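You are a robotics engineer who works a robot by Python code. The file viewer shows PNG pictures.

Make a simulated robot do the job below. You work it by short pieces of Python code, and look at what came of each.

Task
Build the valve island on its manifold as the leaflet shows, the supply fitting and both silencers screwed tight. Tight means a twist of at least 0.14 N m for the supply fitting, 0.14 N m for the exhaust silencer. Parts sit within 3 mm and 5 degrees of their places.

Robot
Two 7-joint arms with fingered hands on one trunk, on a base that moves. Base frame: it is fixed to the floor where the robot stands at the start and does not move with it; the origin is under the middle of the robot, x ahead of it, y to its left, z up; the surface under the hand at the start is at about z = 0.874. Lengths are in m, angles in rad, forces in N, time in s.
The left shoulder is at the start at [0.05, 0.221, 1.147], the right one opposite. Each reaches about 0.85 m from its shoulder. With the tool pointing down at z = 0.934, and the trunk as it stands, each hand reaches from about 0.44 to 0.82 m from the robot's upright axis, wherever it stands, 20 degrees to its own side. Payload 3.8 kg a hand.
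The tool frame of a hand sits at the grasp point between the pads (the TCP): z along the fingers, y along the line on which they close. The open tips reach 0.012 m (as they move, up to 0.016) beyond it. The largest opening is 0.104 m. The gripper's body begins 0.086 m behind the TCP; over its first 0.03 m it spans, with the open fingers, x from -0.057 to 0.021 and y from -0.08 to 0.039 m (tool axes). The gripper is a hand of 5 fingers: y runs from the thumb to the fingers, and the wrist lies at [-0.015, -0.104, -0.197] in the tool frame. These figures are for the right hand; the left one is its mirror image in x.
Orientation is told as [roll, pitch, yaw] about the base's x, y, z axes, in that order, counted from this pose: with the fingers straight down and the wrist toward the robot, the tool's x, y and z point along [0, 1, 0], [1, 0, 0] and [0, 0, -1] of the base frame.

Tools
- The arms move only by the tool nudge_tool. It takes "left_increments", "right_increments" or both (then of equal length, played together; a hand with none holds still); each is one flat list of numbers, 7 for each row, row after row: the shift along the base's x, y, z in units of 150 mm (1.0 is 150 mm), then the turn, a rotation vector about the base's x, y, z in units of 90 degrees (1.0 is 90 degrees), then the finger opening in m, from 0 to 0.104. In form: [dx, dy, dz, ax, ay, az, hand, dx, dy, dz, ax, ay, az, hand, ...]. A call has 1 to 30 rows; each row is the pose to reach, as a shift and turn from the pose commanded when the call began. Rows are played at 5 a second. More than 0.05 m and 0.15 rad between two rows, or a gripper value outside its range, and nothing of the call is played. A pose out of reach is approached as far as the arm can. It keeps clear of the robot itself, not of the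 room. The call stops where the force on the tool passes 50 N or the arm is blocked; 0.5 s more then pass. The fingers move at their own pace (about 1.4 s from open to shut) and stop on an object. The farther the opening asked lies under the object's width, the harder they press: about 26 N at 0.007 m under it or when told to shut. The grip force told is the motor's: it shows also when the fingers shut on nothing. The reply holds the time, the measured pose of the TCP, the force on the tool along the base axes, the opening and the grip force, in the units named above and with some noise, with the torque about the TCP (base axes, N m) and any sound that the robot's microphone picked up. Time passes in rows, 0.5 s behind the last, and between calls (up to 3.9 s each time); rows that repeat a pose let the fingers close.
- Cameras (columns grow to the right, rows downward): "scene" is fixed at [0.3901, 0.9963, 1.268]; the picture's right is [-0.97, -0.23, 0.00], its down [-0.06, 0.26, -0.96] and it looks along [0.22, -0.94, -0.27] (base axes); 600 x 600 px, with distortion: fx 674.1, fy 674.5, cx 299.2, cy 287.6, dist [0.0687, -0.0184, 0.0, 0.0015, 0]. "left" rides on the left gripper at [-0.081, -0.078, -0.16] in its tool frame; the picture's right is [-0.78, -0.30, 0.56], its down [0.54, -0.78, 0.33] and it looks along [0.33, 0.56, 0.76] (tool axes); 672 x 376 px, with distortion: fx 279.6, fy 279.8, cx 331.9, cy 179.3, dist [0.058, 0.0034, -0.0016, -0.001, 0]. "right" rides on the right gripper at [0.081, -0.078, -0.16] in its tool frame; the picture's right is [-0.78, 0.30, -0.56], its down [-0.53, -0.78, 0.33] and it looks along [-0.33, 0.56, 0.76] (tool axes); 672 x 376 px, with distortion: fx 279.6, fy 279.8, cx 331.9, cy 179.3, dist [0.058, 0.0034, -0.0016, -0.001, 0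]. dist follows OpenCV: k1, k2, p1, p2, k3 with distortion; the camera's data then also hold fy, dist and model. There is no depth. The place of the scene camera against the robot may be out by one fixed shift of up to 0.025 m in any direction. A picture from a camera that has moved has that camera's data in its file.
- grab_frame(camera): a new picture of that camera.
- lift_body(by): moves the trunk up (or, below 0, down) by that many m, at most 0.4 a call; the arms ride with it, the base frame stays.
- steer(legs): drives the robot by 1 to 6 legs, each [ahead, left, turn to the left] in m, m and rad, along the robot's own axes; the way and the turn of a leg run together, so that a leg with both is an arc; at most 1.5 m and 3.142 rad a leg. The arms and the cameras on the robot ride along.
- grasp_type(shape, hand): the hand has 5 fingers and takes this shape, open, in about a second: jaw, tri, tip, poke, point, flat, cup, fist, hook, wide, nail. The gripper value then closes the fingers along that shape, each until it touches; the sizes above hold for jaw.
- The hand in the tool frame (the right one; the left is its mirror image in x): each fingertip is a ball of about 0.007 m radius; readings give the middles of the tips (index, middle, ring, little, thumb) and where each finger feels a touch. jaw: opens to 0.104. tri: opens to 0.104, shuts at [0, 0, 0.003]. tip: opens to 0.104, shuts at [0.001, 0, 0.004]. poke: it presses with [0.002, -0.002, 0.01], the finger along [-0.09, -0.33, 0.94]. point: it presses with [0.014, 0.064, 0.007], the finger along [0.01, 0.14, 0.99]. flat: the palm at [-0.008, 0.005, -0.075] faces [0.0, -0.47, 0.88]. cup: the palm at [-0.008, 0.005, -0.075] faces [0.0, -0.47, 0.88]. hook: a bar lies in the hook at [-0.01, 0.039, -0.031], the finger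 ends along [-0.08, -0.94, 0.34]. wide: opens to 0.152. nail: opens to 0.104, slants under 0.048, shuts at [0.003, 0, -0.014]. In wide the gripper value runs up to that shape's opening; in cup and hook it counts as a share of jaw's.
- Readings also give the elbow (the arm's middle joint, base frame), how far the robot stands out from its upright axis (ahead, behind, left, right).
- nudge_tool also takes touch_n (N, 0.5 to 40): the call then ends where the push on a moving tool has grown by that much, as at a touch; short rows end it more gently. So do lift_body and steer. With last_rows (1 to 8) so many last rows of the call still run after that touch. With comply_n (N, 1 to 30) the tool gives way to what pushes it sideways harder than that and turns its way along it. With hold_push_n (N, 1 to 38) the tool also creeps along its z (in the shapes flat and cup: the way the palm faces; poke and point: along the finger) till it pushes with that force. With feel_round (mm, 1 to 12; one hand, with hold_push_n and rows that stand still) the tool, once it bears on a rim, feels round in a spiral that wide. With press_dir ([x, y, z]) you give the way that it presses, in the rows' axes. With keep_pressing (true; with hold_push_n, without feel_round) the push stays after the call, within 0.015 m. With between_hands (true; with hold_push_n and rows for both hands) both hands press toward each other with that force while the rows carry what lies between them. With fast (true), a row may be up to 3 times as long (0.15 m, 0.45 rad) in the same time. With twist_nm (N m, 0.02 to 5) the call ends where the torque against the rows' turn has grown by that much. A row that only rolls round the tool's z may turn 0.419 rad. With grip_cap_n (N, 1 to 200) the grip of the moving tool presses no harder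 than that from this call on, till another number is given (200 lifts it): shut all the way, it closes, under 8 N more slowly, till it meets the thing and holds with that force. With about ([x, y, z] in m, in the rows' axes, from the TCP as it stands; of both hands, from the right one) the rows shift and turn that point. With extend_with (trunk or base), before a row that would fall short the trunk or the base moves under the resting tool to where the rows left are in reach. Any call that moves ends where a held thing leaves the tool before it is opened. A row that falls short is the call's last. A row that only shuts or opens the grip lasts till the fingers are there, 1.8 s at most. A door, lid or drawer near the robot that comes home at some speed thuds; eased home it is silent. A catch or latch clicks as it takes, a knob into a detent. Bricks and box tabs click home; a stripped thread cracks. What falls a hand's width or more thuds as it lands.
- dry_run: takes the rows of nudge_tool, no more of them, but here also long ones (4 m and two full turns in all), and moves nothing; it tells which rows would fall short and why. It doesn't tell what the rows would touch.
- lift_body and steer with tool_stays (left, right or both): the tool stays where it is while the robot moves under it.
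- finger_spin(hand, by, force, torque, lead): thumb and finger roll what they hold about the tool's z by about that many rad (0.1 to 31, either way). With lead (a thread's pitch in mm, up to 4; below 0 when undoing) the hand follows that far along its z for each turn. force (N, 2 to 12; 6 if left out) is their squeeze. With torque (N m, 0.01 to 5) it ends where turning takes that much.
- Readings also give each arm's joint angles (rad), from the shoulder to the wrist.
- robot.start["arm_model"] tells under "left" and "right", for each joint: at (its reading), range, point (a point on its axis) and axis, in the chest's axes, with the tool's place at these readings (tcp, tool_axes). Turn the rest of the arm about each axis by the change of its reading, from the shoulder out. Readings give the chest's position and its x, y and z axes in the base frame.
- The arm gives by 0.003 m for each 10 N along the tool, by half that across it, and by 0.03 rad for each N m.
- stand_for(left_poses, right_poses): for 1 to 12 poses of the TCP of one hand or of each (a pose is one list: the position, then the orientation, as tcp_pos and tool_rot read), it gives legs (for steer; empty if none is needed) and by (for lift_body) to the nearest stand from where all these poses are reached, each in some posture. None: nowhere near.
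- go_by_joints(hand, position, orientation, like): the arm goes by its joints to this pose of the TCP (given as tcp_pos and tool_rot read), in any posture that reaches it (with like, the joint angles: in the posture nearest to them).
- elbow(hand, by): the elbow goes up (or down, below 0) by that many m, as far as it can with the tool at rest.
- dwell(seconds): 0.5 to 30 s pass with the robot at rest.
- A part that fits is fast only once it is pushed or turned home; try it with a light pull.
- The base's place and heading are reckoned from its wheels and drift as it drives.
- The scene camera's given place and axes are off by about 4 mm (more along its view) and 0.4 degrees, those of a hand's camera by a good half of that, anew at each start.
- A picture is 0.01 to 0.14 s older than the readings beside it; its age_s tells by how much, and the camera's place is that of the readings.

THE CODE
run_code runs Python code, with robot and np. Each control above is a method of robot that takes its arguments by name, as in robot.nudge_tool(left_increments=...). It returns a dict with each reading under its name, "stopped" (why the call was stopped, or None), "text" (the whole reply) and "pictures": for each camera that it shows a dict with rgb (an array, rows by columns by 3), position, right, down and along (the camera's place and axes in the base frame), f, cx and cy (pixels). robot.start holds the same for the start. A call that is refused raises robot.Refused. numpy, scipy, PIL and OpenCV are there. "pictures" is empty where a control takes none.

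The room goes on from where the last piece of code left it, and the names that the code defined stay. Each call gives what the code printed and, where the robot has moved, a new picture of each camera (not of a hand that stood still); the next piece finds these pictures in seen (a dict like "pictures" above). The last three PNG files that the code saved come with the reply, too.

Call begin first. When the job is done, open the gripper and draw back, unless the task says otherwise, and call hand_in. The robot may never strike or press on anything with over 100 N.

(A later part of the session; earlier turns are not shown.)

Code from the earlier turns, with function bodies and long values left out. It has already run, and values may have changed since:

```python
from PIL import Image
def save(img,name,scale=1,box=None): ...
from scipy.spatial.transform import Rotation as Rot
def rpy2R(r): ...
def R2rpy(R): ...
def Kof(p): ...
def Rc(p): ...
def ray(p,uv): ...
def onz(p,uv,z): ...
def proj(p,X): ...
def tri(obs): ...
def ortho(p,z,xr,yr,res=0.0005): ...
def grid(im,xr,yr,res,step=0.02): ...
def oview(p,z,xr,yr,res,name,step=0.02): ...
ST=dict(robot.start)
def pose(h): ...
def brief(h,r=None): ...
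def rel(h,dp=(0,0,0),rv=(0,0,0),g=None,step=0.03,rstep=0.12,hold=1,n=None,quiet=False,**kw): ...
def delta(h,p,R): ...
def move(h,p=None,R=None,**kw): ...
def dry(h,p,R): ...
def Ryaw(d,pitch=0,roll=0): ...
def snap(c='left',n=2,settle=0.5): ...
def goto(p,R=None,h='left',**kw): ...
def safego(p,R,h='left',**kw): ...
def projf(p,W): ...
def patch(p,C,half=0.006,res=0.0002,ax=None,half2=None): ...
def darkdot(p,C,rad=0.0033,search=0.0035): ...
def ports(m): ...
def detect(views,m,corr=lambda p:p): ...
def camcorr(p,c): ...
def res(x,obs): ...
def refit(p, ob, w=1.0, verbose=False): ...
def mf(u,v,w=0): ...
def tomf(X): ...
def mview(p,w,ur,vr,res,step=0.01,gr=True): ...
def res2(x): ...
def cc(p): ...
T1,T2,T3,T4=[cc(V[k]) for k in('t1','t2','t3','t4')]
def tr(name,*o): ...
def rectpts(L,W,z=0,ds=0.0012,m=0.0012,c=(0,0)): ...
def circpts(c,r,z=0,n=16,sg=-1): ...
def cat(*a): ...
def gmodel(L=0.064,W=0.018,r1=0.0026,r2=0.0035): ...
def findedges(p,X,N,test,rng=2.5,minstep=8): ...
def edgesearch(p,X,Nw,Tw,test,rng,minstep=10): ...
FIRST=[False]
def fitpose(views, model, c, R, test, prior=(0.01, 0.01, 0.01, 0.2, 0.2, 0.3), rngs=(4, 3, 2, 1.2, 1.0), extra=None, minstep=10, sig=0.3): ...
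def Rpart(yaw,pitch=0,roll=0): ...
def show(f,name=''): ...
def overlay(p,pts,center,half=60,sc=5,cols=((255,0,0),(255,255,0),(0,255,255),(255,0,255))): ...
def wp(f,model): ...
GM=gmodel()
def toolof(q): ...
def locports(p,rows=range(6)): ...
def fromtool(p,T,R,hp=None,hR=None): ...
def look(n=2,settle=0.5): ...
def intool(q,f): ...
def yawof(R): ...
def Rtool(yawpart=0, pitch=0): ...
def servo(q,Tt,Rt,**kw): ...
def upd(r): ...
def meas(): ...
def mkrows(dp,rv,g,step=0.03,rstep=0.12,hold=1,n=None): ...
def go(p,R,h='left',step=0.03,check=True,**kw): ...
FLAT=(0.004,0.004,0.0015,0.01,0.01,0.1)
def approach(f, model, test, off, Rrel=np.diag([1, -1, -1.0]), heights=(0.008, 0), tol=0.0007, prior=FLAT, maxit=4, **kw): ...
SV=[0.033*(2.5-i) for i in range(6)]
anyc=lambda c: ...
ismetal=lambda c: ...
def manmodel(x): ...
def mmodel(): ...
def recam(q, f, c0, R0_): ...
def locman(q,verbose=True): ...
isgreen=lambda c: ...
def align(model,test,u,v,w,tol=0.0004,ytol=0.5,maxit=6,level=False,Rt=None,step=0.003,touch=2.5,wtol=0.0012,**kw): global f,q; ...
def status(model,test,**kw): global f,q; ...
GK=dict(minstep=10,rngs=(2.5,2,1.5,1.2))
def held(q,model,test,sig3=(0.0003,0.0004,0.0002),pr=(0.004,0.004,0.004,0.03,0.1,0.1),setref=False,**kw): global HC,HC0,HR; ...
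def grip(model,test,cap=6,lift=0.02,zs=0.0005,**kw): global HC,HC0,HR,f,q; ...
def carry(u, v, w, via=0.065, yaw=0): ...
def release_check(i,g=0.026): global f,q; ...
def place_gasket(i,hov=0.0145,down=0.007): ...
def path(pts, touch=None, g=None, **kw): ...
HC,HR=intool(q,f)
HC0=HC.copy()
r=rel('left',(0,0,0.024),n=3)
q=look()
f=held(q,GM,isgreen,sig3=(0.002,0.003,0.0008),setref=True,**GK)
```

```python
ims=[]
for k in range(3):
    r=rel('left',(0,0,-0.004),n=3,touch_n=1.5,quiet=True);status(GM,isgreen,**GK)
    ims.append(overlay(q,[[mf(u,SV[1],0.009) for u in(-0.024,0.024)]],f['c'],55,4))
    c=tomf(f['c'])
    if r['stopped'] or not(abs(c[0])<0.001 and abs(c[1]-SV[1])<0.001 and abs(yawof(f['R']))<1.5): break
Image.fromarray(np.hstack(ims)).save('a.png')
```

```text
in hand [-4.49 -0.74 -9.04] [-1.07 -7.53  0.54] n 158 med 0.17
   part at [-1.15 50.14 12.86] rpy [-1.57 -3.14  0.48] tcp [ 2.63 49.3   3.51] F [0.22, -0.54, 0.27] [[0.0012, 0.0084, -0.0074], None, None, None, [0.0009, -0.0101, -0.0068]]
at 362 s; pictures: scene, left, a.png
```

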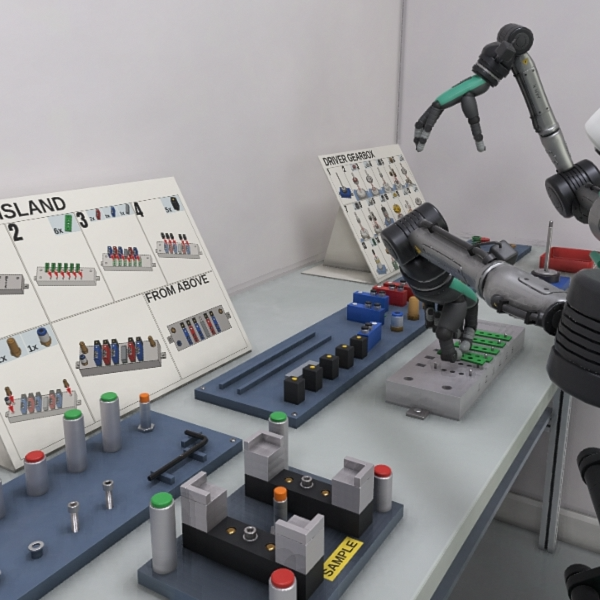

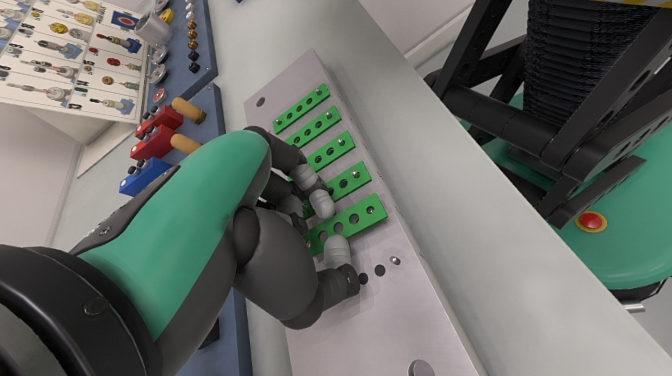

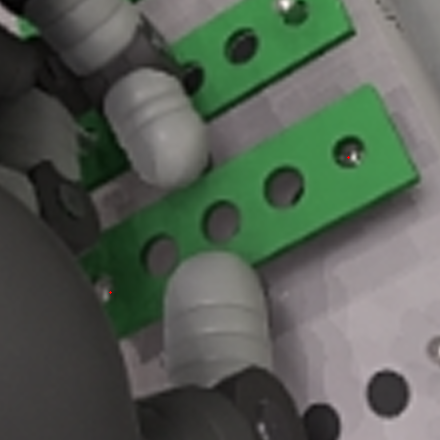

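```python
ims=[]
for k in range(4):
    c=tomf(f['c']);e=np.clip([-c[0],SV[1]-c[1]],-0.001,0.001)*0.7
    r=path([(e[0],e[1],-0.0005),(e[0],e[1],-0.0015),(e[0],e[1],-0.0025),(e[0],e[1],-0.0025)],touch=1.5);status(GM,isgreen,**GK)
    ims.append(overlay(q,[[mf(u,SV[1],0.009) for u in(-0.024,0.024)]],f['c'],45,4))
    if r['stopped']: break
Image.fromarray(np.hstack(ims)).save('a.png')
```

```text
in hand [-4.62 -0.74 -9.05] [-1.34 -7.69  0.21] n 159 med 0.14
   part at [-0.44 50.37  9.97] rpy [-1.85 -3.25  0.14] tcp [ 3.47 49.54  0.6 ] F [-0.97, -0.2, 0.99] [[0.0005, 0.0074, -0.0083], None, None, None, [0.0012, -0.01, -0.0071]]
  in hand [-4.25 -0.82 -9.07] [-2.51 -5.82 -0.62] n 161 med 0.17
   part at [ 0.02 49.51  8.08] rpy [-3.11 -1.41 -0.71] tcp [ 3.56 48.59 -1.28] F [-1.08, 0.76, 0.28] [[0.0007, 0.0072, -0.0084], None, None, None, [0.0011, -0.0104, -0.0071]]
   stopped in row 3 (left hand): the force on the tool changed by as much as was asked; the c
  in hand [-4.48 -1.06 -9.02] [-3.07 -6.47 -0.45] n 160 med 0.20
   part at [-0.14 49.32  6.7 ] rpy [-3.66 -2.09 -0.51] tcp [ 3.64 48.17 -2.62] F [-0.88, 1.26, -0.23] [[0.0011, 0.009, -0.0075], None, None, None, [0.001, -0.0097, -0.0073]]
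at 367 s; pictures: scene, left, a.png
```

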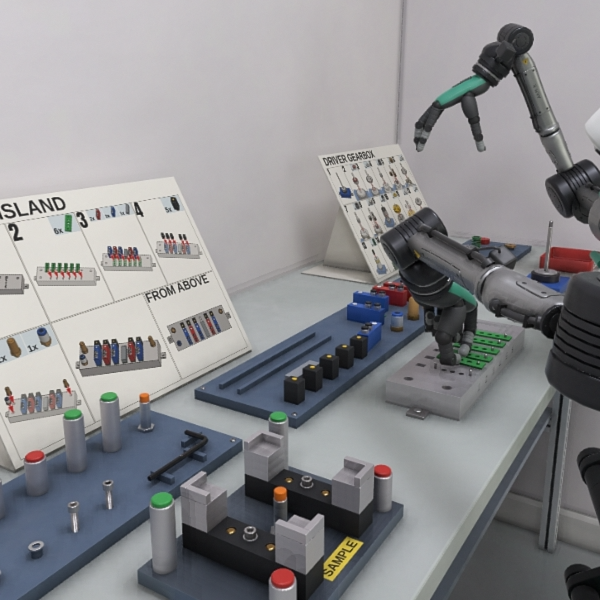

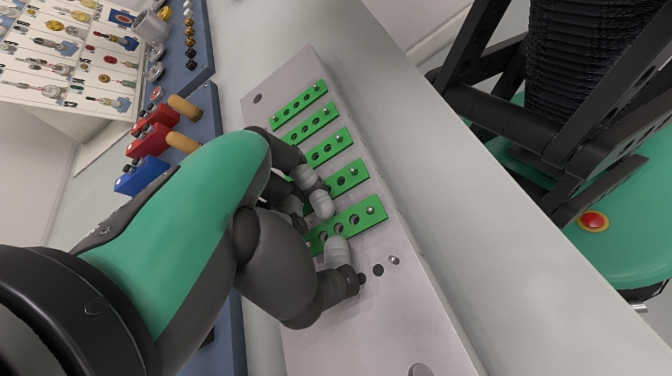

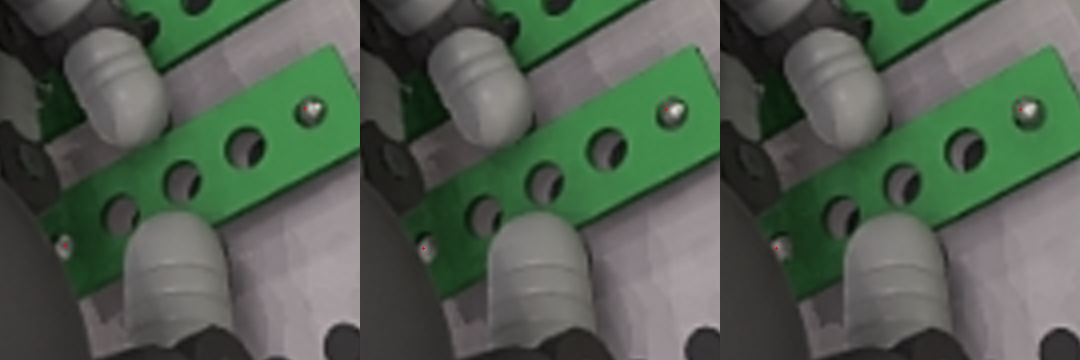

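```python
print(release_check(1,g=0.028))
rel('left',(0,0,0.05),quiet=True)
upd(robot.grasp_type(shape='tip',hand='left'));rel('left',g=0.08,hold=2,quiet=True)
def Rlen(yawpart=0,pitch=0): return Rpart(yawpart,pitch)@np.array([[0,1,0],[1,0,0],[0,0,-1.]])
print(np.degrees(R2rpy(Rlen(0))))
for c in[(0,SV[0],0.03),(0,SV[0],0.08),(0,SV[5],0.03),(0,SV[5],0.08),(0.215,-0.087,0.005),(0.22,-0.24,0.005),(0.235,0,0.005)]:
    print(c,dry('left',mf(*c),Rlen(0))['text'].split('left fingertips')[0].strip())
```

```text
placed mf(mm) [ 0.19 49.45  3.65] rpy [ 1.64  0.59 -0.38] n 177 med 0.14 bias -0.11 sd [0.19 0.27 0.63] [0.59 0.46 0.22]
True
[  0.       0.     -18.7551]
(0, 0.0825, 0.03) left hand would fall short: row 9, 10, 11 (row 9: joint 4 at its end (1 is at the shoulder); short by 0.003 m and 0.07 rad; the last pose is in reach with the trunk moved by -0.1 m; with extend_with the robot looks for a place from which the rows are in reach)
(0, 0.0825, 0.08) every row is in reach
(0, -0.0825, 0.03) every row is in reach
(0, -0.0825, 0.08) left hand would fall short: row 10, 11 (row 10: the arm would meet the robot's body; short by 0.014 m and 0.157 rad; the last pose is in reach with the trunk moved by 0.05 m; with extend_with the robot looks for a place from which the rows are in reach)
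(0.215, -0.087, 0.005) every row is in reach
(0.22, -0.24, 0.005) every row is in reach
(0.235, 0, 0.005) every row is in reach
at 375 s; pictures: scene, left, b.png
```

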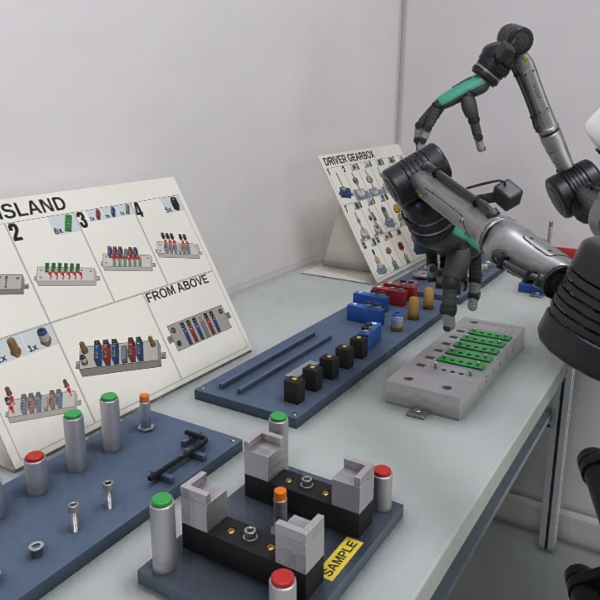

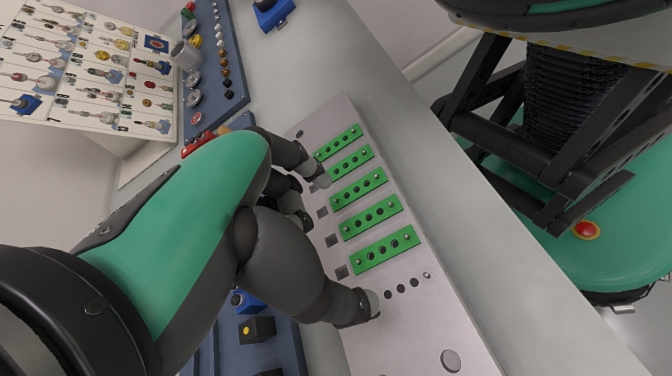

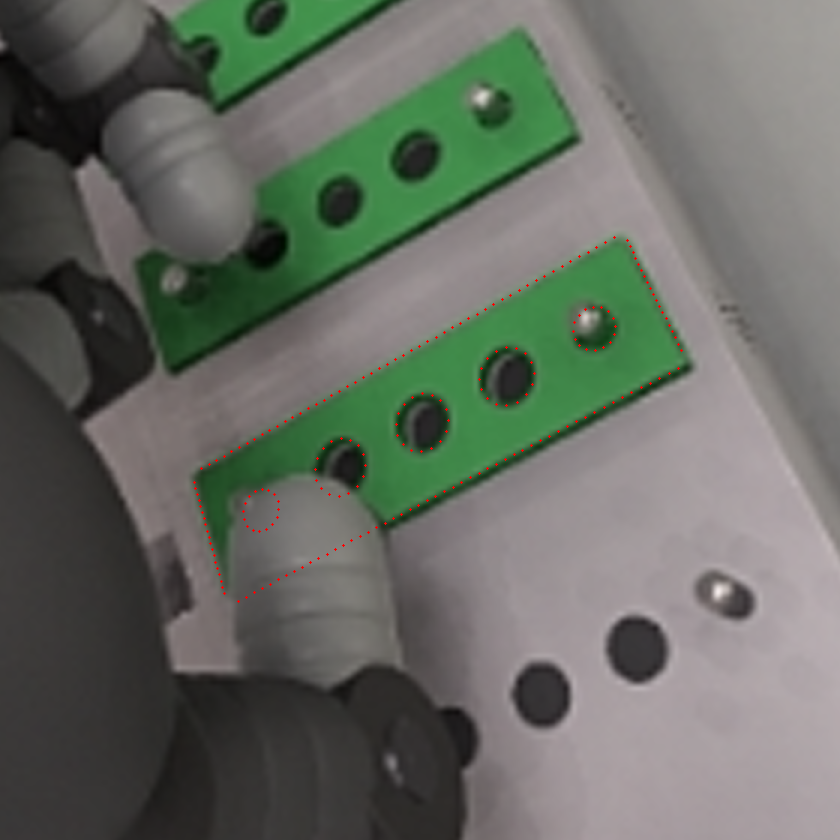

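```python
go(mf(0.15,-0.03,0.085),Rtool(45));go(mf(0.214,-0.06,0.075),Rlen(-3))
qa=look()
go(mf(0.214,-0.087,0.045),Rlen(-3))
qb=look();print(ST['left_elbow'],ST['left_joint angles'])
save(qa['rgb'],'a.png',2);save(qb['rgb'],'b.png',2)
```

```text
[0.3288, 0.2429, 1.2039] [2.51, 0.171, -1.958, 1.667, 1.602, -0.963, 1.168]
at 383 s; pictures: scene, left, a.png, b.png
```

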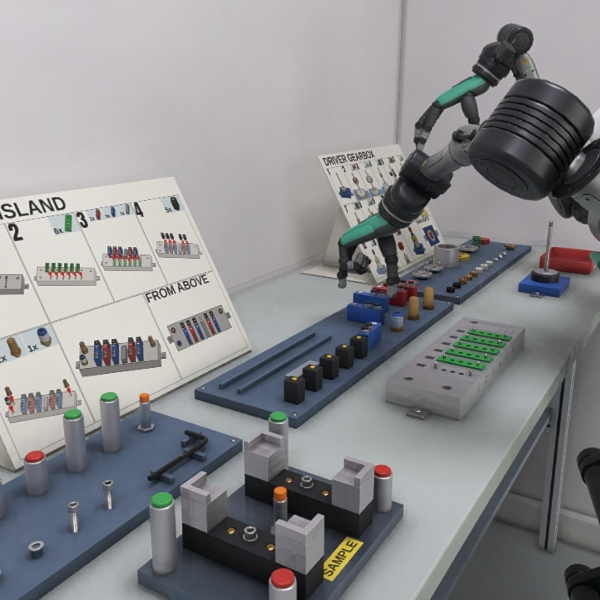

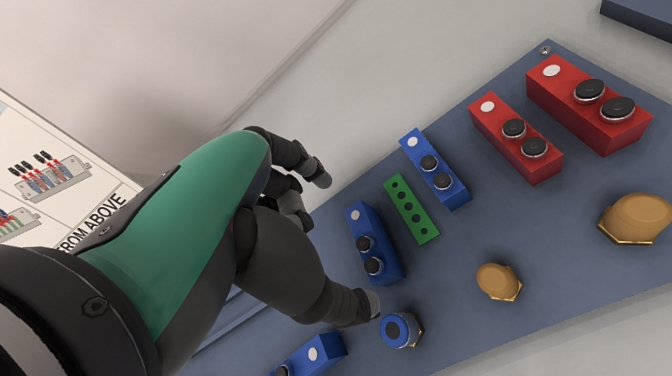

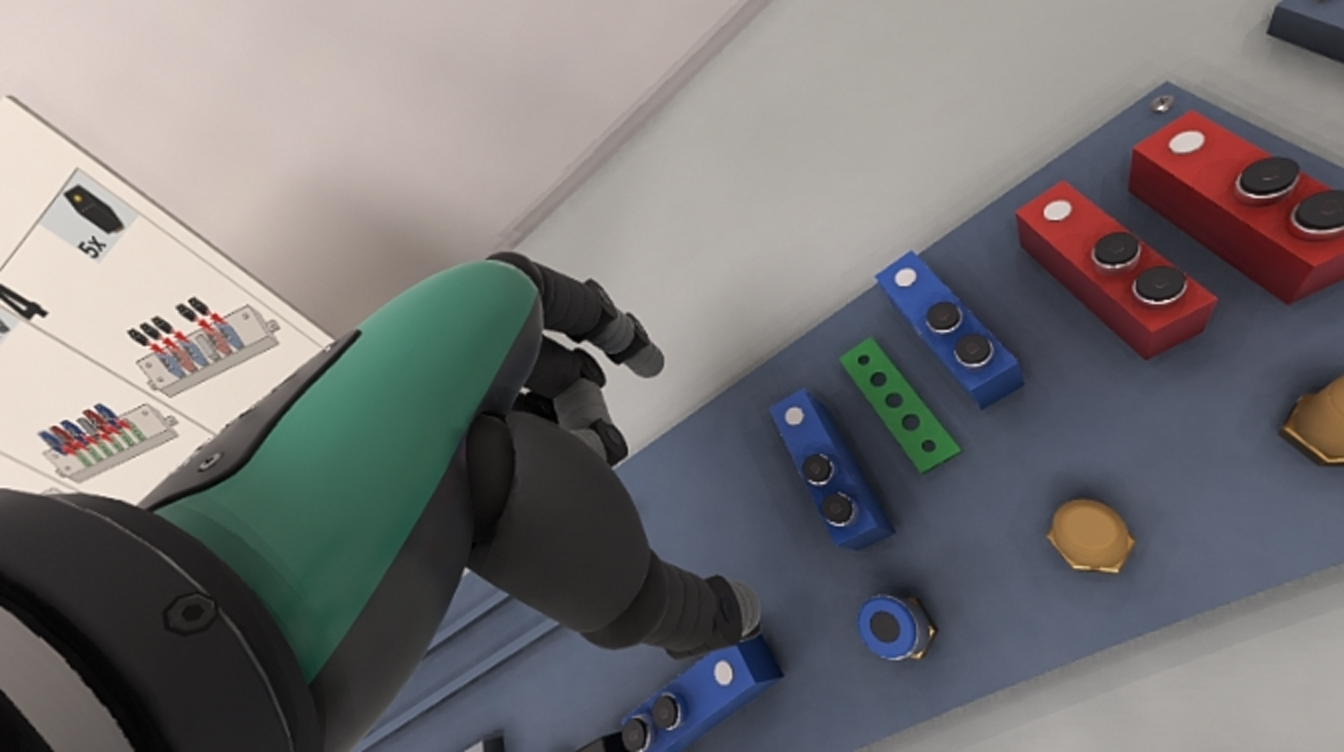

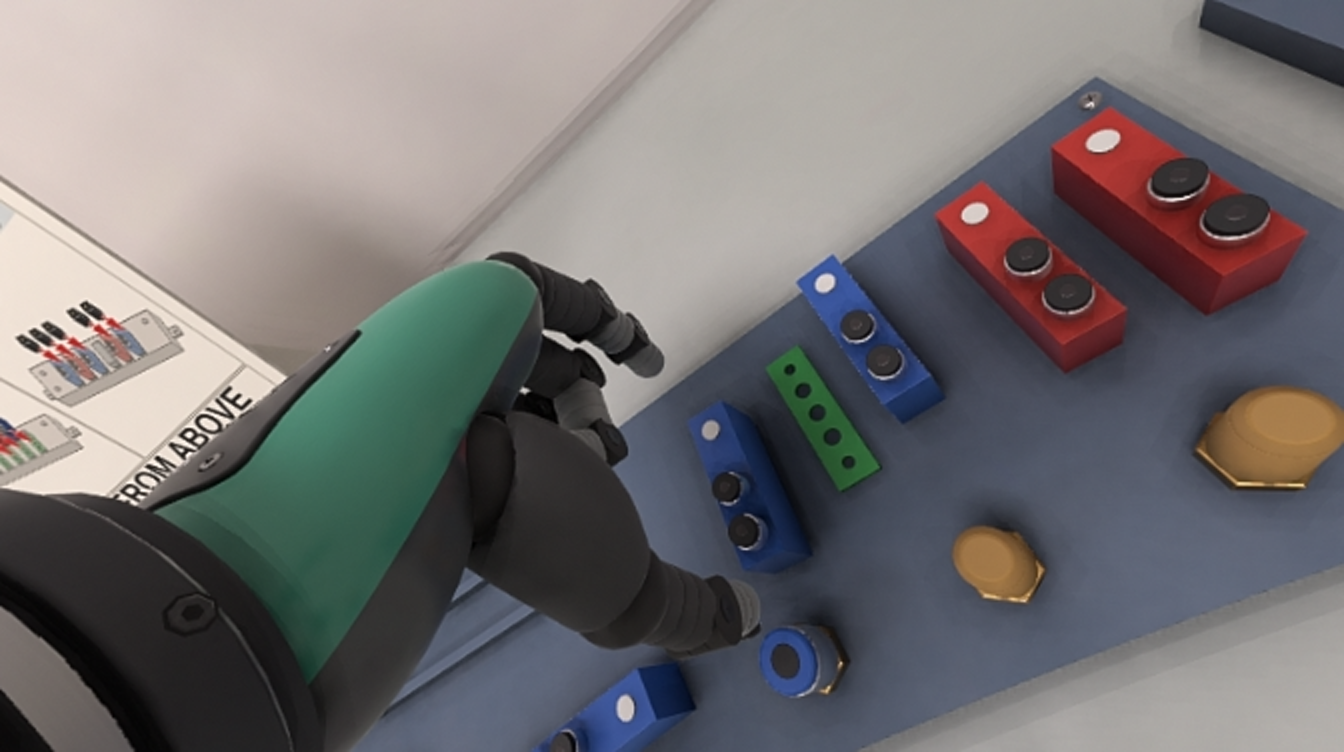

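```python
def boxedges(q,c,R,L,W,H,ds=0.0012,m=0.0012,crease=True,zc=None,ctr=(0,0)):
    cam=R.T@(np.array(q['position'])-c);h=np.array([L,W,H])/2;o=np.array([ctr[0],ctr[1],-H/2 if zc is None else zc]);P_=[];N=[];T=[]
    I=np.eye(3)
    for a in range(3):
        b,d=[k for k in range(3) if k!=a]
        for sb in(1,-1):
            for sd in(1,-1):
                vb=sb*(cam[b]-o[b])-h[b];vd=sd*(cam[d]-o[d])-h[d]
                if vb<=0 and vd<=0: continue
                if vb>0 and vd>0:
                    if not crease: continue
                    n=sb*I[b] if vd>vb else sd*I[d]
                else: n=sd*I[d] if vb>0 else sb*I[b]
                for s_ in np.arange(-h[a]+m,h[a]-m+1e-9,ds):
                    P_.append(o+s_*I[a]+sb*h[b]*I[b]+sd*h[d]*I[d]);N.append(n);T.append(I[a])
    return np.array(P_),np.array(N),np.array(T)
VH=0.030;VD=0.0225
def vmodel(q,c,R,H=None):
    P_,N,T=boxedges(q,c,R,0.064,0.018,H or VH)
    a,b=circpts((VD,0),0.004,0.0004,16)
    # drop points hidden behind the two port fittings
    cam=R.T@(np.array(q['position'])-c);keep=np.ones(len(P_),bool)
    for px in(-0.0215,-0.004):
        for z in(0.002,0.0045,0.007):
            t=(z-P_[:,2])/(cam[2]-P_[:,2]);X=P_+t[:,None]*(cam-P_);keep&=np.hypot(X[:,0]-px,X[:,1])>0.0075
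    return np.vstack([P_[keep],a]),np.vstack([N[keep],b]),np.vstack([T[keep],np.cross(b,[0,0,1.])])
isblue=lambda c:(c[:,2]>1.9*c[:,0])&(c[:,2]>1.45*c[:,1])&(c[:,2]>30)
isred=lambda c:(c[:,0]>1.8*c[:,1])&(c[:,0]>1.8*c[:,2])&(c[:,0]>35)
_fitpose=fitpose
def fitpose(views,model,c,R,test,**kw):
    if callable(model): 
        m=model(views,np.array(c),R);f=_fitpose(views,m,c,R,test,**kw);f['model']=m;return f
    f=_fitpose(views,model,c,R,test,**kw);f['model']=model;return f
def wp(f,model=None): return f['c']+f['model'][0]@f['R'].T
VAL={'blueB':((0.2135,-0.087,0.011),-3,isblue),'blueC':((0.238,-0.157,0.011),0,isblue),'redA':((0.2245,-0.208,0.011),-1,isred),'redB':((0.2195,-0.246,0.011),-1,isred)}
FIRST[0]=False;ims=[]
for k,(c,yw,t) in VAL.items():
    for nm,p in(('a',qa),('b',qb),('T1',T1)):
        f=fitpose(p,vmodel,mf(*c),Rpart(yw),t,prior=(0.004,0.004,0.002,0.005,0.005,0.1),rngs=(5,4,3,2,1.2,1),minstep=6);show(f,k+nm)
        if nm!='a': ims.append(overlay(p,[wp(f)],f['c'],70,3))
Image.fromarray(np.vstack([np.hstack(ims[0::2]),np.hstack(ims[1::2])])).save('a.png')
```

```text
blueBa mf(mm) [215.33 -88.49   8.95] rpy [ 0.5  -0.76 -3.31] n 257 med 0.16 bias -0.06 sd [0.11 0.09 0.36] [0.15 0.15 0.07]
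blueBb mf(mm) [215.15 -87.85   9.09] rpy [ 1.16 -0.44 -3.71] n 249 med 0.18 bias -0.10 sd [0.14 0.15 0.34] [0.12 0.17 0.09]
blueBT1 mf(mm) [215.38 -87.47   4.71] rpy [-0.49 -0.93 -3.55] n 280 med 0.24 bias 0.16 sd [0.11 0.03 0.41] [0.09 0.22 0.04]
blueCa mf(mm) [ 240.89 -160.09    7.89] rpy [-1.51 -0.96 -0.38] n 277 med 0.26 bias -0.05 sd [0.18 0.05 0.4 ] [0.13 0.17 0.07]
blueCb mf(mm) [ 240.07 -159.36    8.9 ] rpy [-0.16 -0.3   0.15] n 209 med 0.15 bias 0.04 sd [0.28 0.03 0.54] [0.16 0.21 0.07]
blueCT1 mf(mm) [ 239.49 -158.64    8.74] rpy [-1.3  -0.11 -0.01] n 263 med 0.14 bias -0.05 sd [0.14 0.19 0.52] [0.11 0.17 0.09]
redAa mf(mm) [ 227.52 -206.22    8.97] rpy [-0.02 -0.63 -3.53] n 72 med 0.26 bias -0.01 sd [0.21 0.18 0.55] [0.24 0.18 0.16]
redAb mf(mm) [ 227.14 -211.9     8.3 ] rpy [-0.22 -0.67 -1.56] n 202 med 0.13 bias 0.03 sd [0.14 0.09 0.33] [0.19 0.16 0.07]
redAT1 mf(mm) [ 226.28 -211.41    7.99] rpy [-1.86 -0.74 -1.13] n 260 med 0.17 bias -0.06 sd [0.12 0.29 0.49] [0.14 0.19 0.13]
redBa mf(mm) [ 222.3  -250.65    8.35] rpy [-1.71 -0.71 -1.58] n 219 med 0.16 bias -0.11 sd [0.13 0.17 0.34] [0.07 0.14 0.06]
redBb mf(mm) [ 221.76 -249.82    8.48] rpy [-1.37 -1.06 -1.54] n 264 med 0.16 bias -0.14 sd [0.1  0.11 0.23] [0.06 0.09 0.05]
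redBT1 mf(mm) [ 221.05 -249.27    7.94] rpy [-0.88 -0.46 -1.6 ] n 251 med 0.16 bias -0.07 sd [0.12 0.39 0.51] [0.23 0.19 0.17]
at 383 s; pictures: a.png
```

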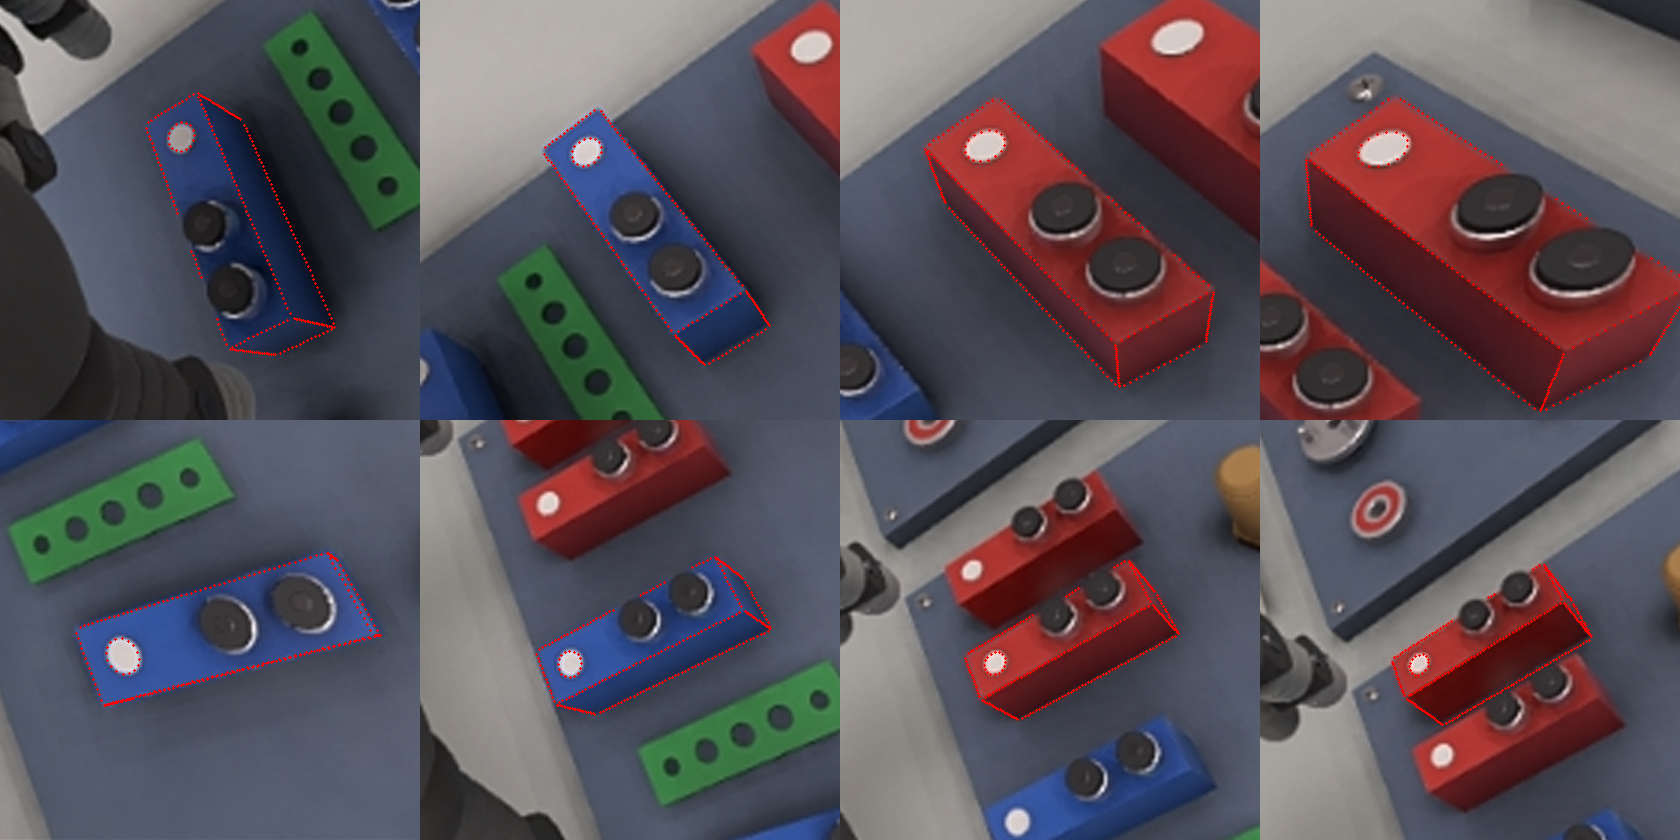

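```python
VAL={'blueB':((0.215,-0.0878,0.009),-3.5,isblue),'blueC':((0.2398,-0.159,0.009),0,isblue),'redA':((0.2267,-0.2115,0.009),-1.4,isred),'redB':((0.2214,-0.2496,0.009),-1.6,isred)}
def score():
    out=[]
    for k,(c,yw,t) in VAL.items():
        for p in(qb,T1):
            f=fitpose(p,vmodel,mf(*c),Rpart(yw),t,prior=(0.004,0.004,0.002,0.001,0.001,0.1),rngs=(2.5,1.5,1.2),minstep=6);out.append([f['med'],f['cost']/f['n'],tomf(f['c'])[2]*1000,f['n']])
    return np.mean(out,0)
for VH in(0.026,0.027,0.028,0.029): print(VH,score())
VH=0.028
for VD in(0.0225,0.023,0.0235,0.024): print(VD,score())
```

```text
0.026 [  0.1946   0.2735   8.8356 237.625 ]
0.027 [  0.1589   0.2139   8.1761 240.5   ]
0.028 [  0.1623   0.2274   7.692  243.    ]
0.029 [  0.2073   0.2998   7.358  244.625 ]
0.0225 [  0.1623   0.2274   7.692  243.    ]
0.023 [  0.1731   0.2366   7.1601 243.125 ]
0.0235 [  0.1855   0.2462   6.9499 241.    ]
0.024 [  0.1838   0.2468   7.0727 238.375 ]
at 383 s; pictures: none, as the robot has not moved
```

```python
VH=0.0274;VD=0.0222
RL=np.array([[0,1,0],[1,0,0],[0,0,-1.]]);RW=np.diag([1,-1,-1.]);RREL=[RL]
def held(q,model,test,sig3=(0.0003,0.0004,0.0002),pr=(0.004,0.004,0.004,0.03,0.1,0.1),setref=False,**kw):
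    global HC,HR,HC0
    T,R=toolof(q)
    extra=lambda c1,R1:(R.T@(c1-T)-HC0)/np.array(sig3)
    f=fitpose(q,model,T+R@HC,R@HR,test,prior=pr,extra=extra,**kw);HC,HR=intool(q,f)
    if setref: HC0=HC.copy()
    print('  in hand',(HC*1000).round(2),Rot.from_matrix(RREL[0]@HR).as_euler('xyz',degrees=True).round(2),'n',f['n'],'med %.2f'%f['med']);return f
def grip(model,test,cap=6,lift=0.02,zs=0.0005,first=True,**kw):
    global HC,HR,HC0,q,f
    HC,HR=intool(q,f);HC0=HC.copy()
    r=rel('left',g=0.0,hold=2,grip_cap_n=cap);print('  touch',ST.get('left_touch'))
    k2=dict(kw);k2['rngs']=(5,4,3,2,1.5,1.2);FIRST[0]=False
    q=look();f=held(q,model,test,sig3=(0.002,0.003,zs),**k2);FIRST[0]=first;f=held(q,model,test,sig3=(0.002,0.003,zs),**kw);print('  F',ST['left_mean force'],ST['left_finger_gap'],ST['left_gripper_force'])
    im1=overlay(q,[wp(f,model)],f['c'],80,4)
    r=rel('left',(0,0,lift),step=0.004)
    q=look();f=held(q,model,test,sig3=(0.002,0.003,zs*1.5),setref=True,**kw);print('  touch',ST.get('left_touch'),ST['left_finger_gap'],ST['left_mean force'])
    Image.fromarray(np.hstack([im1,overlay(q,[wp(f,model)],f['c'],80,4)])).save('a.png')
    return r['stopped'] is None
FIRST[0]=False
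VK=dict(minstep=6,rngs=(2.5,2,1.5,1.2))
VP=(0.003,0.003,0.001,0.003,0.003,0.1)
rel('left',g=0.071,hold=2,quiet=True)
def approach(f,model,test,off,Rrel=RW,heights=(0.008,0),tol=0.0007,prior=FLAT,maxit=4,minstep=10,rng0=(4,3,2,1.2,1)):
    q=look();f=fitpose(q,model,f['c'],f['R'],test,prior=prior,minstep=minstep,rngs=rng0);show(f)
    for h in heights:
        for it in range(maxit):
            Tt=f['c']+f['R']@(np.array(off)+[0,0,h]);Rt=f['R']@Rrel
            T,R=toolof(q);e=np.abs(R.T@(Tt-T));er=np.linalg.norm(Rot.from_matrix(Rt@R.T).as_rotvec())
            if e.max()<(tol if h==0 else 0.0012) and er<0.015: break
            r=servo(q,Tt,Rt,step=0.003,touch_n=2.5,quiet=True)
            q=look();f=fitpose(q,model,f['c'],f['R'],test,prior=prior,rngs=(3,2,1.2,1),minstep=minstep)
            if r['stopped']: print('touch',ST.get('left_touch'));return q,f,False
    print('  part in tool',(intool(q,f)[0]*1000).round(2),'n',f['n'],ST.get('left_touch'));return q,f,True
c,yw,t=VAL['blueB']
q,f,ok=approach(dict(c=mf(c[0],c[1],0.0084),R=Rpart(yw)),vmodel,t,(0.001,0,-0.0035),Rrel=RL,heights=(0.019,0),prior=VP,minstep=6,tol=0.0008)
Image.fromarray(overlay(q,[wp(f)],f['c'],110,4)).save('b.png');print(ST['left_fingertips'])
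if ok: grip(vmodel,t,cap=10,lift=0.012,first=False,**VK)
```

```text
mf(mm) [214.86 -88.13   9.64] rpy [ 0.07 -0.08 -3.37] n 240 med 0.17 bias -0.07 sd [0.13 0.14 0.33] [0.1  0.14 0.09]
  servo d(mm) [  1.36  -1.69 -19.49] rot [ 0.05 -0.09 -0.41]
  servo d(mm) [ -0.19   0.24 -18.8 ] rot [ 0.01  0.04 -0.32]
  part in tool [-0.61 -0.89 -3.56] n 183 None
[[-0.0002, 0.0416, 0.0037], [0.0083, -0.0041, -0.0478], [0.0262, -0.0063, -0.0548], [0.0363, -0.0086, -0.0629], [0.0006, -0.0439, 0.003]]
left t 391.0 pos [ 0.5358 -0.1106  0.8995] rot [ -0.06   0.06 -22.23] F [-0.1, -0.2, 0.3] T [0.01, 0.02, 0.01] gap 0.059 gf 9.7 stop None
  touch [[-0.0002, 0.03, 0.0036], None, None, None, [-0.001, -0.0336, 0.0025]]
  in hand [-0.17 -1.72 -3.4 ] [ 0.03 -0.35 -0.09] n 170 med 0.25
  in hand [-0.2  -1.75 -3.44] [ 0.06 -0.34 -0.1 ] n 170 med 0.27
  F [0.27, -0.31, -0.17] 0.059 10.0
left t 392.7 pos [ 0.5349 -0.1107  0.9114] rot [ -0.06   0.06 -22.23] F [-0.8, -0.2, -0.6] T [0.0, 0.0, 0.01] gap 0.059 gf 9.7 stop None
  in hand [-0.22 -1.72 -3.46] [-0.4   0.14  0.19] n 174 med 0.17
  touch [[-0.0003, 0.0296, 0.0039], None, None, None, [-0.0011, -0.0341, 0.0032]] 0.059 [-0.06, -0.27, -0.83]
at 393 s; pictures: scene, left, b.png, a.png
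```

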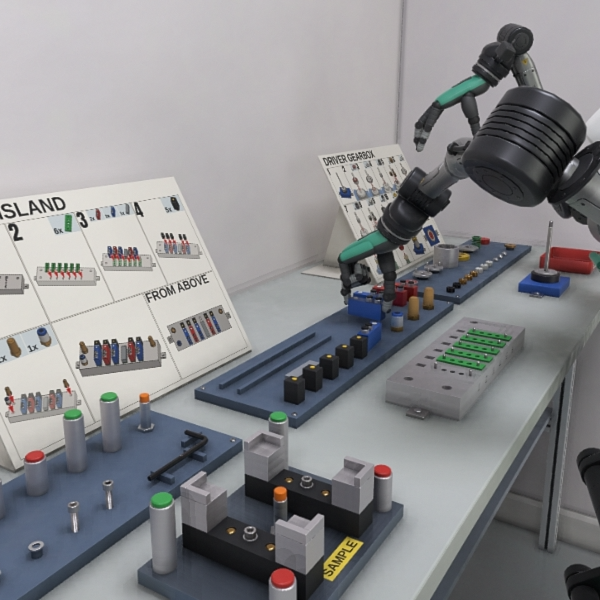

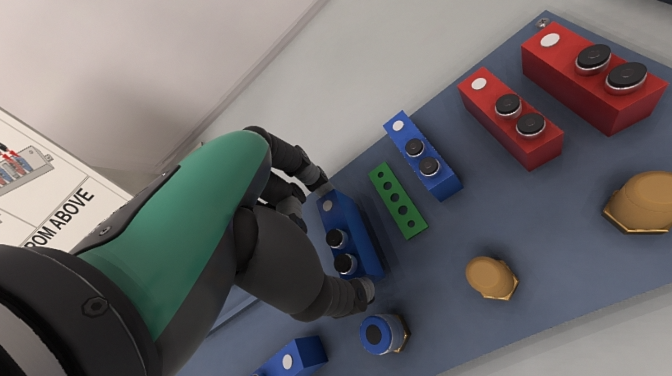

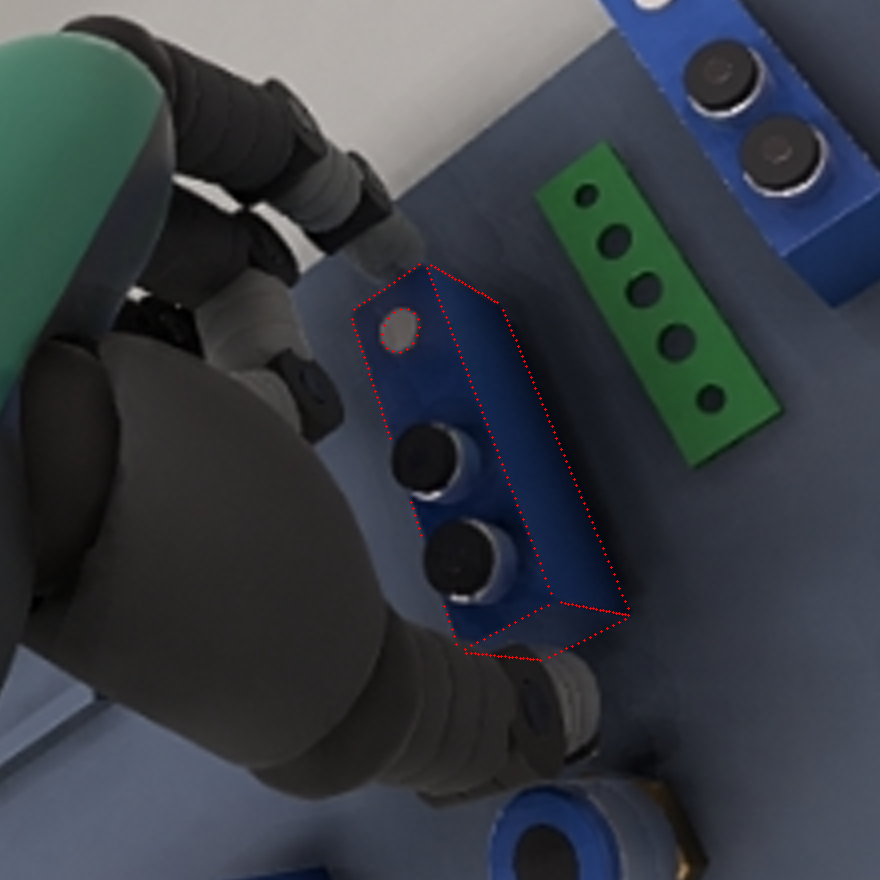

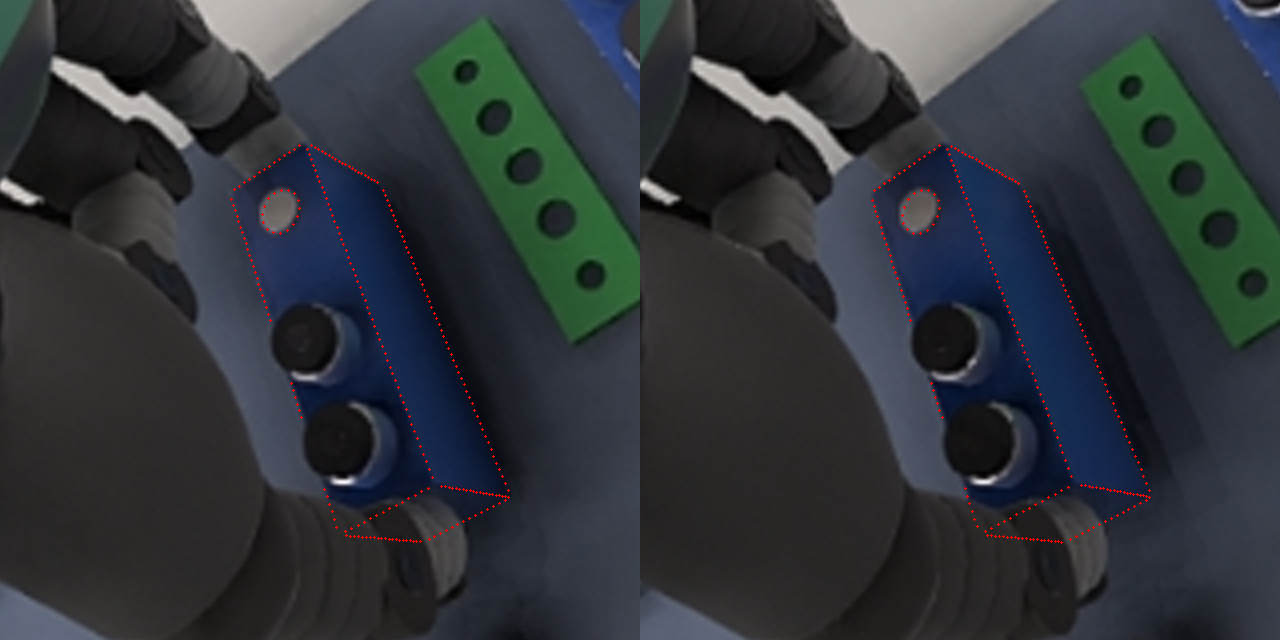

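```python
def tcp_for(u,v,w,yaw=0):
    Rt=Rpart(yaw)@RREL[0];return mf(u,v,w)-Rt@HC,Rt
def setdown(depth=0.016,touch=2.5,g=0.074):
    r=rel('left',(0,0,-depth),step=0.0015,touch_n=touch,quiet=True)
    upd(robot.dwell(seconds=0.5));print('  down',tomf(ST['left_tcp_pos']),ST['left_mean force'])
    if not r['stopped']: raise Exception('no touch')
    rel('left',g=g,hold=3,quiet=True);rel('left',(0,0,0.04),step=0.006,quiet=True)
go(*tcp_for(0.236,-0.085,0.022),step=0.01);go(*tcp_for(0.236,-0.004,0.020),step=0.015)
setdown()
c,yw,t=VAL['blueC']
rel('left',(0,0,0.01),g=0.074,quiet=True);go(mf(c[0],c[1],0.045),Rlen(yw))
q,f,ok=approach(dict(c=mf(c[0],c[1],0.0084),R=Rpart(yw)),vmodel,t,(0.001,0,-0.0035),Rrel=RL,heights=(0.019,0),prior=VP,minstep=6,tol=0.0008)
if ok and grip(vmodel,t,cap=10,lift=0.014,first=False,**VK):
    go(*tcp_for(0.236,-0.042,0.021),step=0.015);setdown()
    rel('left',(0,0,0.02),quiet=True)
```

```text
left t 399.1 pos [ 0.5836 -0.0384  0.8995] rot [  0.11   0.   -18.68] F [1.4, 0.1, 0.0] T [0.02, 0.03, -0.01] gap 0.0585 gf 9.8 stop stopped in row 10 (left hand): the force on the tool changed by as much as was asked; the commanded pose now lies on the row's line, as far along as the tool got
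  down [ 0.2374 -0.0032  0.0063] [-0.2, -0.25, -0.77]
 mf(mm) [ 240.69 -159.51    8.63] rpy [0.13 0.12 0.15] n 215 med 0.14 bias 0.01 sd [0.14 0.14 0.34] [0.13 0.13 0.08]
  servo d(mm) [  3.06  -0.75 -19.31] rot [0.04 0.21 0.06]
  servo d(mm) [-1.47 -0.07 -0.95] rot [ 0.02  0.13 -0.  ]
  servo d(mm) [  0.06   0.24 -18.57] rot [ 0.09  0.14 -0.05]
  servo d(mm) [ 1.04 -1.27  0.33] rot [ 0.03  0.06 -0.17]
  part in tool [ 0.03 -1.41 -3.14] n 123 None
left t 416.7 pos [ 0.5384 -0.1874  0.8995] rot [  0.23   0.11 -18.62] F [0.1, 1.8, -0.3] T [-0.01, -0.03, -0.01] gap 0.0587 gf 9.6 stop None
  touch [[-0.0007, 0.0301, 0.0045], None, None, None, [-0.0001, -0.0348, 0.003]]
  in hand [ 0.24 -1.29 -3.1 ] [ 0.11 -0.48 -0.2 ] n 121 med 0.26
  in hand [ 0.25 -1.26 -3.09] [ 0.03 -0.39 -0.2 ] n 121 med 0.26
  F [0.24, -0.14, -0.18] 0.059 10.4
left t 418.7 pos [ 0.538  -0.1894  0.9124] rot [  0.     0.46 -18.68] F [0.6, -0.1, -0.8] T [-0.01, -0.03, 0.02] gap 0.0586 gf 10.0 stop None
  in hand [-0.38 -1.72 -3.63] [-0.71 -0.48 -0.51] n 156 med 0.19
  touch [[-0.0009, 0.0302, 0.0046], None, None, None, [-0.0007, -0.0341, 0.0032]] 0.0586 [-0.04, -0.16, -0.83]
left t 424.4 pos [ 0.5705 -0.0738  0.8994] rot [  0.06   0.17 -18.68] F [1.3, -0.4, -0.7] T [0.02, 0.03, -0.04] gap 0.0585 gf 10.2 stop stopped in row 11 (left hand): the force on the tool changed by as much as was asked; the commanded pose now lies on the row's line, as far along as the tool got
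  down [ 0.2363 -0.0411  0.0062] [0.11, -0.04, 0.07]
at 430 s; pictures: scene, left, a.png
```

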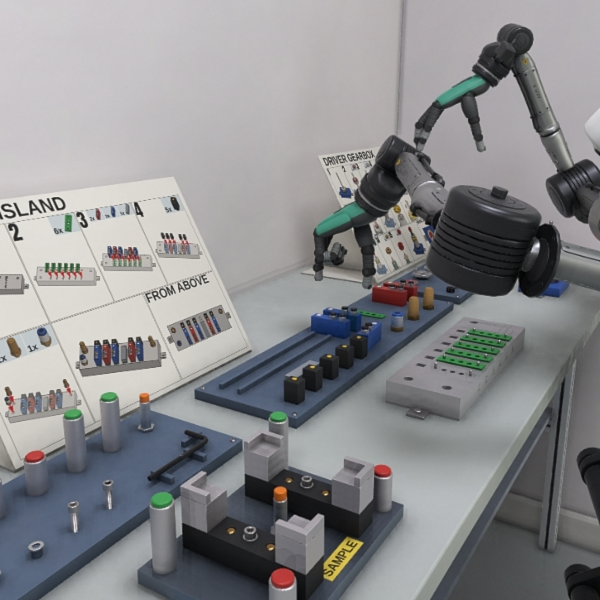

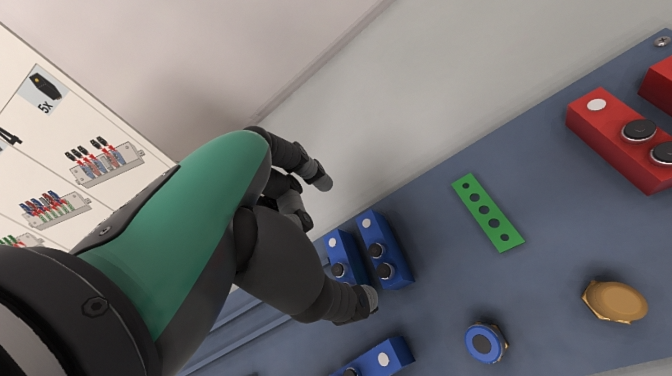

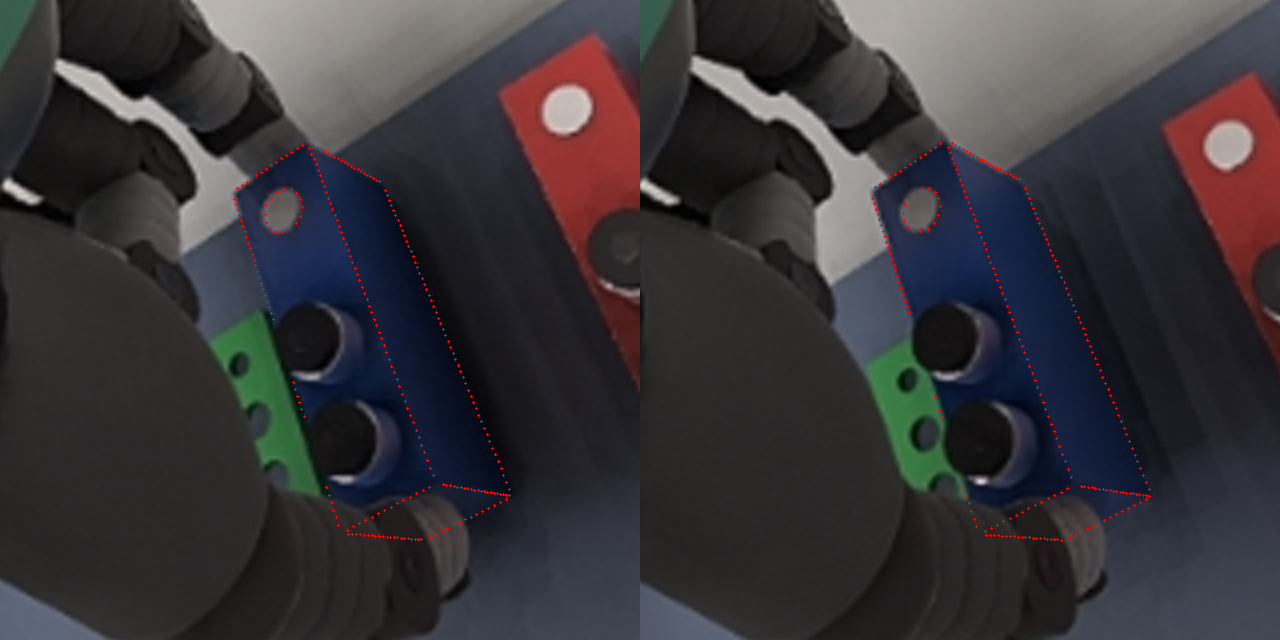

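```python
RREL[0]=RW;FIRST[0]=True
go(mf(0.22,-0.09,0.08),Rtool(45));go(mf(0.229,-0.125,0.07),Rtool(0))
upd(robot.grasp_type(shape='nail',hand='left'));rel('left',g=0.028,hold=3)
go(mf(0.232,-0.125,0.02),Rtool(0.5))
q,f,ok=approach(dict(c=mf(0.229,-0.1255,-0.0162),R=Rpart(0.5)),GM,isgreen,(0.003,0,-0.002),heights=(0.012,0),tol=0.001)
Image.fromarray(overlay(q,[wp(f,GM)],f['c'],110,4)).save('b.png');print(ST['left_fingertips'],ST['left_mean force'])
if ok:
    r=rel('left',hold=7,hold_push_n=3);print(ST.get('left_touch'))
    r=rel('left',g=0.0,hold=3,hold_push_n=3,grip_cap_n=5);print(ST.get('left_touch'))
    q=look();f=fitpose(q,GM,f['c'],f['R'],isgreen,prior=(0.003,0.003,0.001,0.1,0.1,0.1));show(f);print(intool(q,f)[0]*1000,ST['left_mean force'])
    HC,HR=intool(q,f);HC0=HC.copy()
    r=rel('left',(0,0,0.024),n=3)
    q=look();f=held(q,GM,isgreen,sig3=(0.002,0.003,0.0008),setref=True,**GK);print(ST.get('left_touch'),ST['left_finger_gap'],ST['left_gripper_force'])
    Image.fromarray(overlay(q,[wp(f,GM)],f['c'],70,6)).save('a.png')
```

```text
left t 438.0 pos [ 0.5346 -0.1534  0.9639] rot [   0.     -0.17 -108.63] F [0.0, -0.2, -1.1] T [-0.03, 0.0, -0.02] gap 0.0267 gf 0.0 stop None
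LOW ELBOW [0.3802, 0.1924, 1.0478]
 mf(mm) [ 229.7  -126.46  -16.66] rpy [ 0.17 -0.37  0.72] n 174 med 0.09 bias -0.08 sd [0.18 0.22 0.53] [0.43 0.46 0.21]
  servo d(mm) [  0.06  -3.35 -27.08] rot [ 0.37 -0.47  0.55]
  servo d(mm) [ -0.67  -0.29 -11.59] rot [-0.24 -0.25 -0.22]
  servo d(mm) [0.84 0.27 1.05] rot [ 0.24 -0.2   0.41]
  part in tool [-2.6  -0.13 -2.42] n 189 None
[[-0.0019, 0.0207, -0.0135], [0.0087, -0.0036, -0.0467], [0.0246, -0.0074, -0.0541], [0.0357, -0.0081, -0.0617], [-0.0023, -0.0225, -0.0152]] [0.3, -0.13, 0.47]
left t 448.1 pos [ 0.5391 -0.1548  0.8671] rot [   0.86    0.57 -107.83] F [-0.2, 0.3, 2.9] T [0.0, 0.01, -0.01] gap 0.0277 gf 0.1 stop None
[[-0.0057, 0.0168, -0.0072], None, None, None, [-0.0024, -0.0205, -0.0067]]
left t 449.4 pos [ 0.5395 -0.1547  0.8673] rot [   0.86    0.57 -107.83] F [-0.3, -0.4, 2.6] T [-0.01, -0.03, 0.02] gap 0.0139 gf 5.1 stop None
[[-0.0022, 0.0111, -0.0075], None, None, None, [0.0002, -0.0099, -0.0084]]
 mf(mm) [ 230.5  -126.42  -15.9 ] rpy [ 0.18 -0.33  1.97] n 145 med 0.08 bias -0.07 sd [0.26 0.27 0.54] [0.55 0.57 0.29]
[-1.7433 -0.4714 -9.5703] [-0.61, 0.14, 2.89]
left t 451.1 pos [ 0.5402 -0.1525  0.89  ] rot [   0.86    0.69 -107.83] F [-0.2, 0.2, 0.0] T [0.0, -0.01, -0.01] gap 0.0129 gf 5.3 stop None
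  in hand [-1.84 -0.38 -9.52] [ 0.26 -3.5   1.01] n 150 med 0.07
[[0.0021, 0.0082, -0.0079], None, None, None, [0.0003, -0.0099, -0.0074]] 0.0129 4.5
at 452 s; pictures: scene, left, b.png, a.png
```

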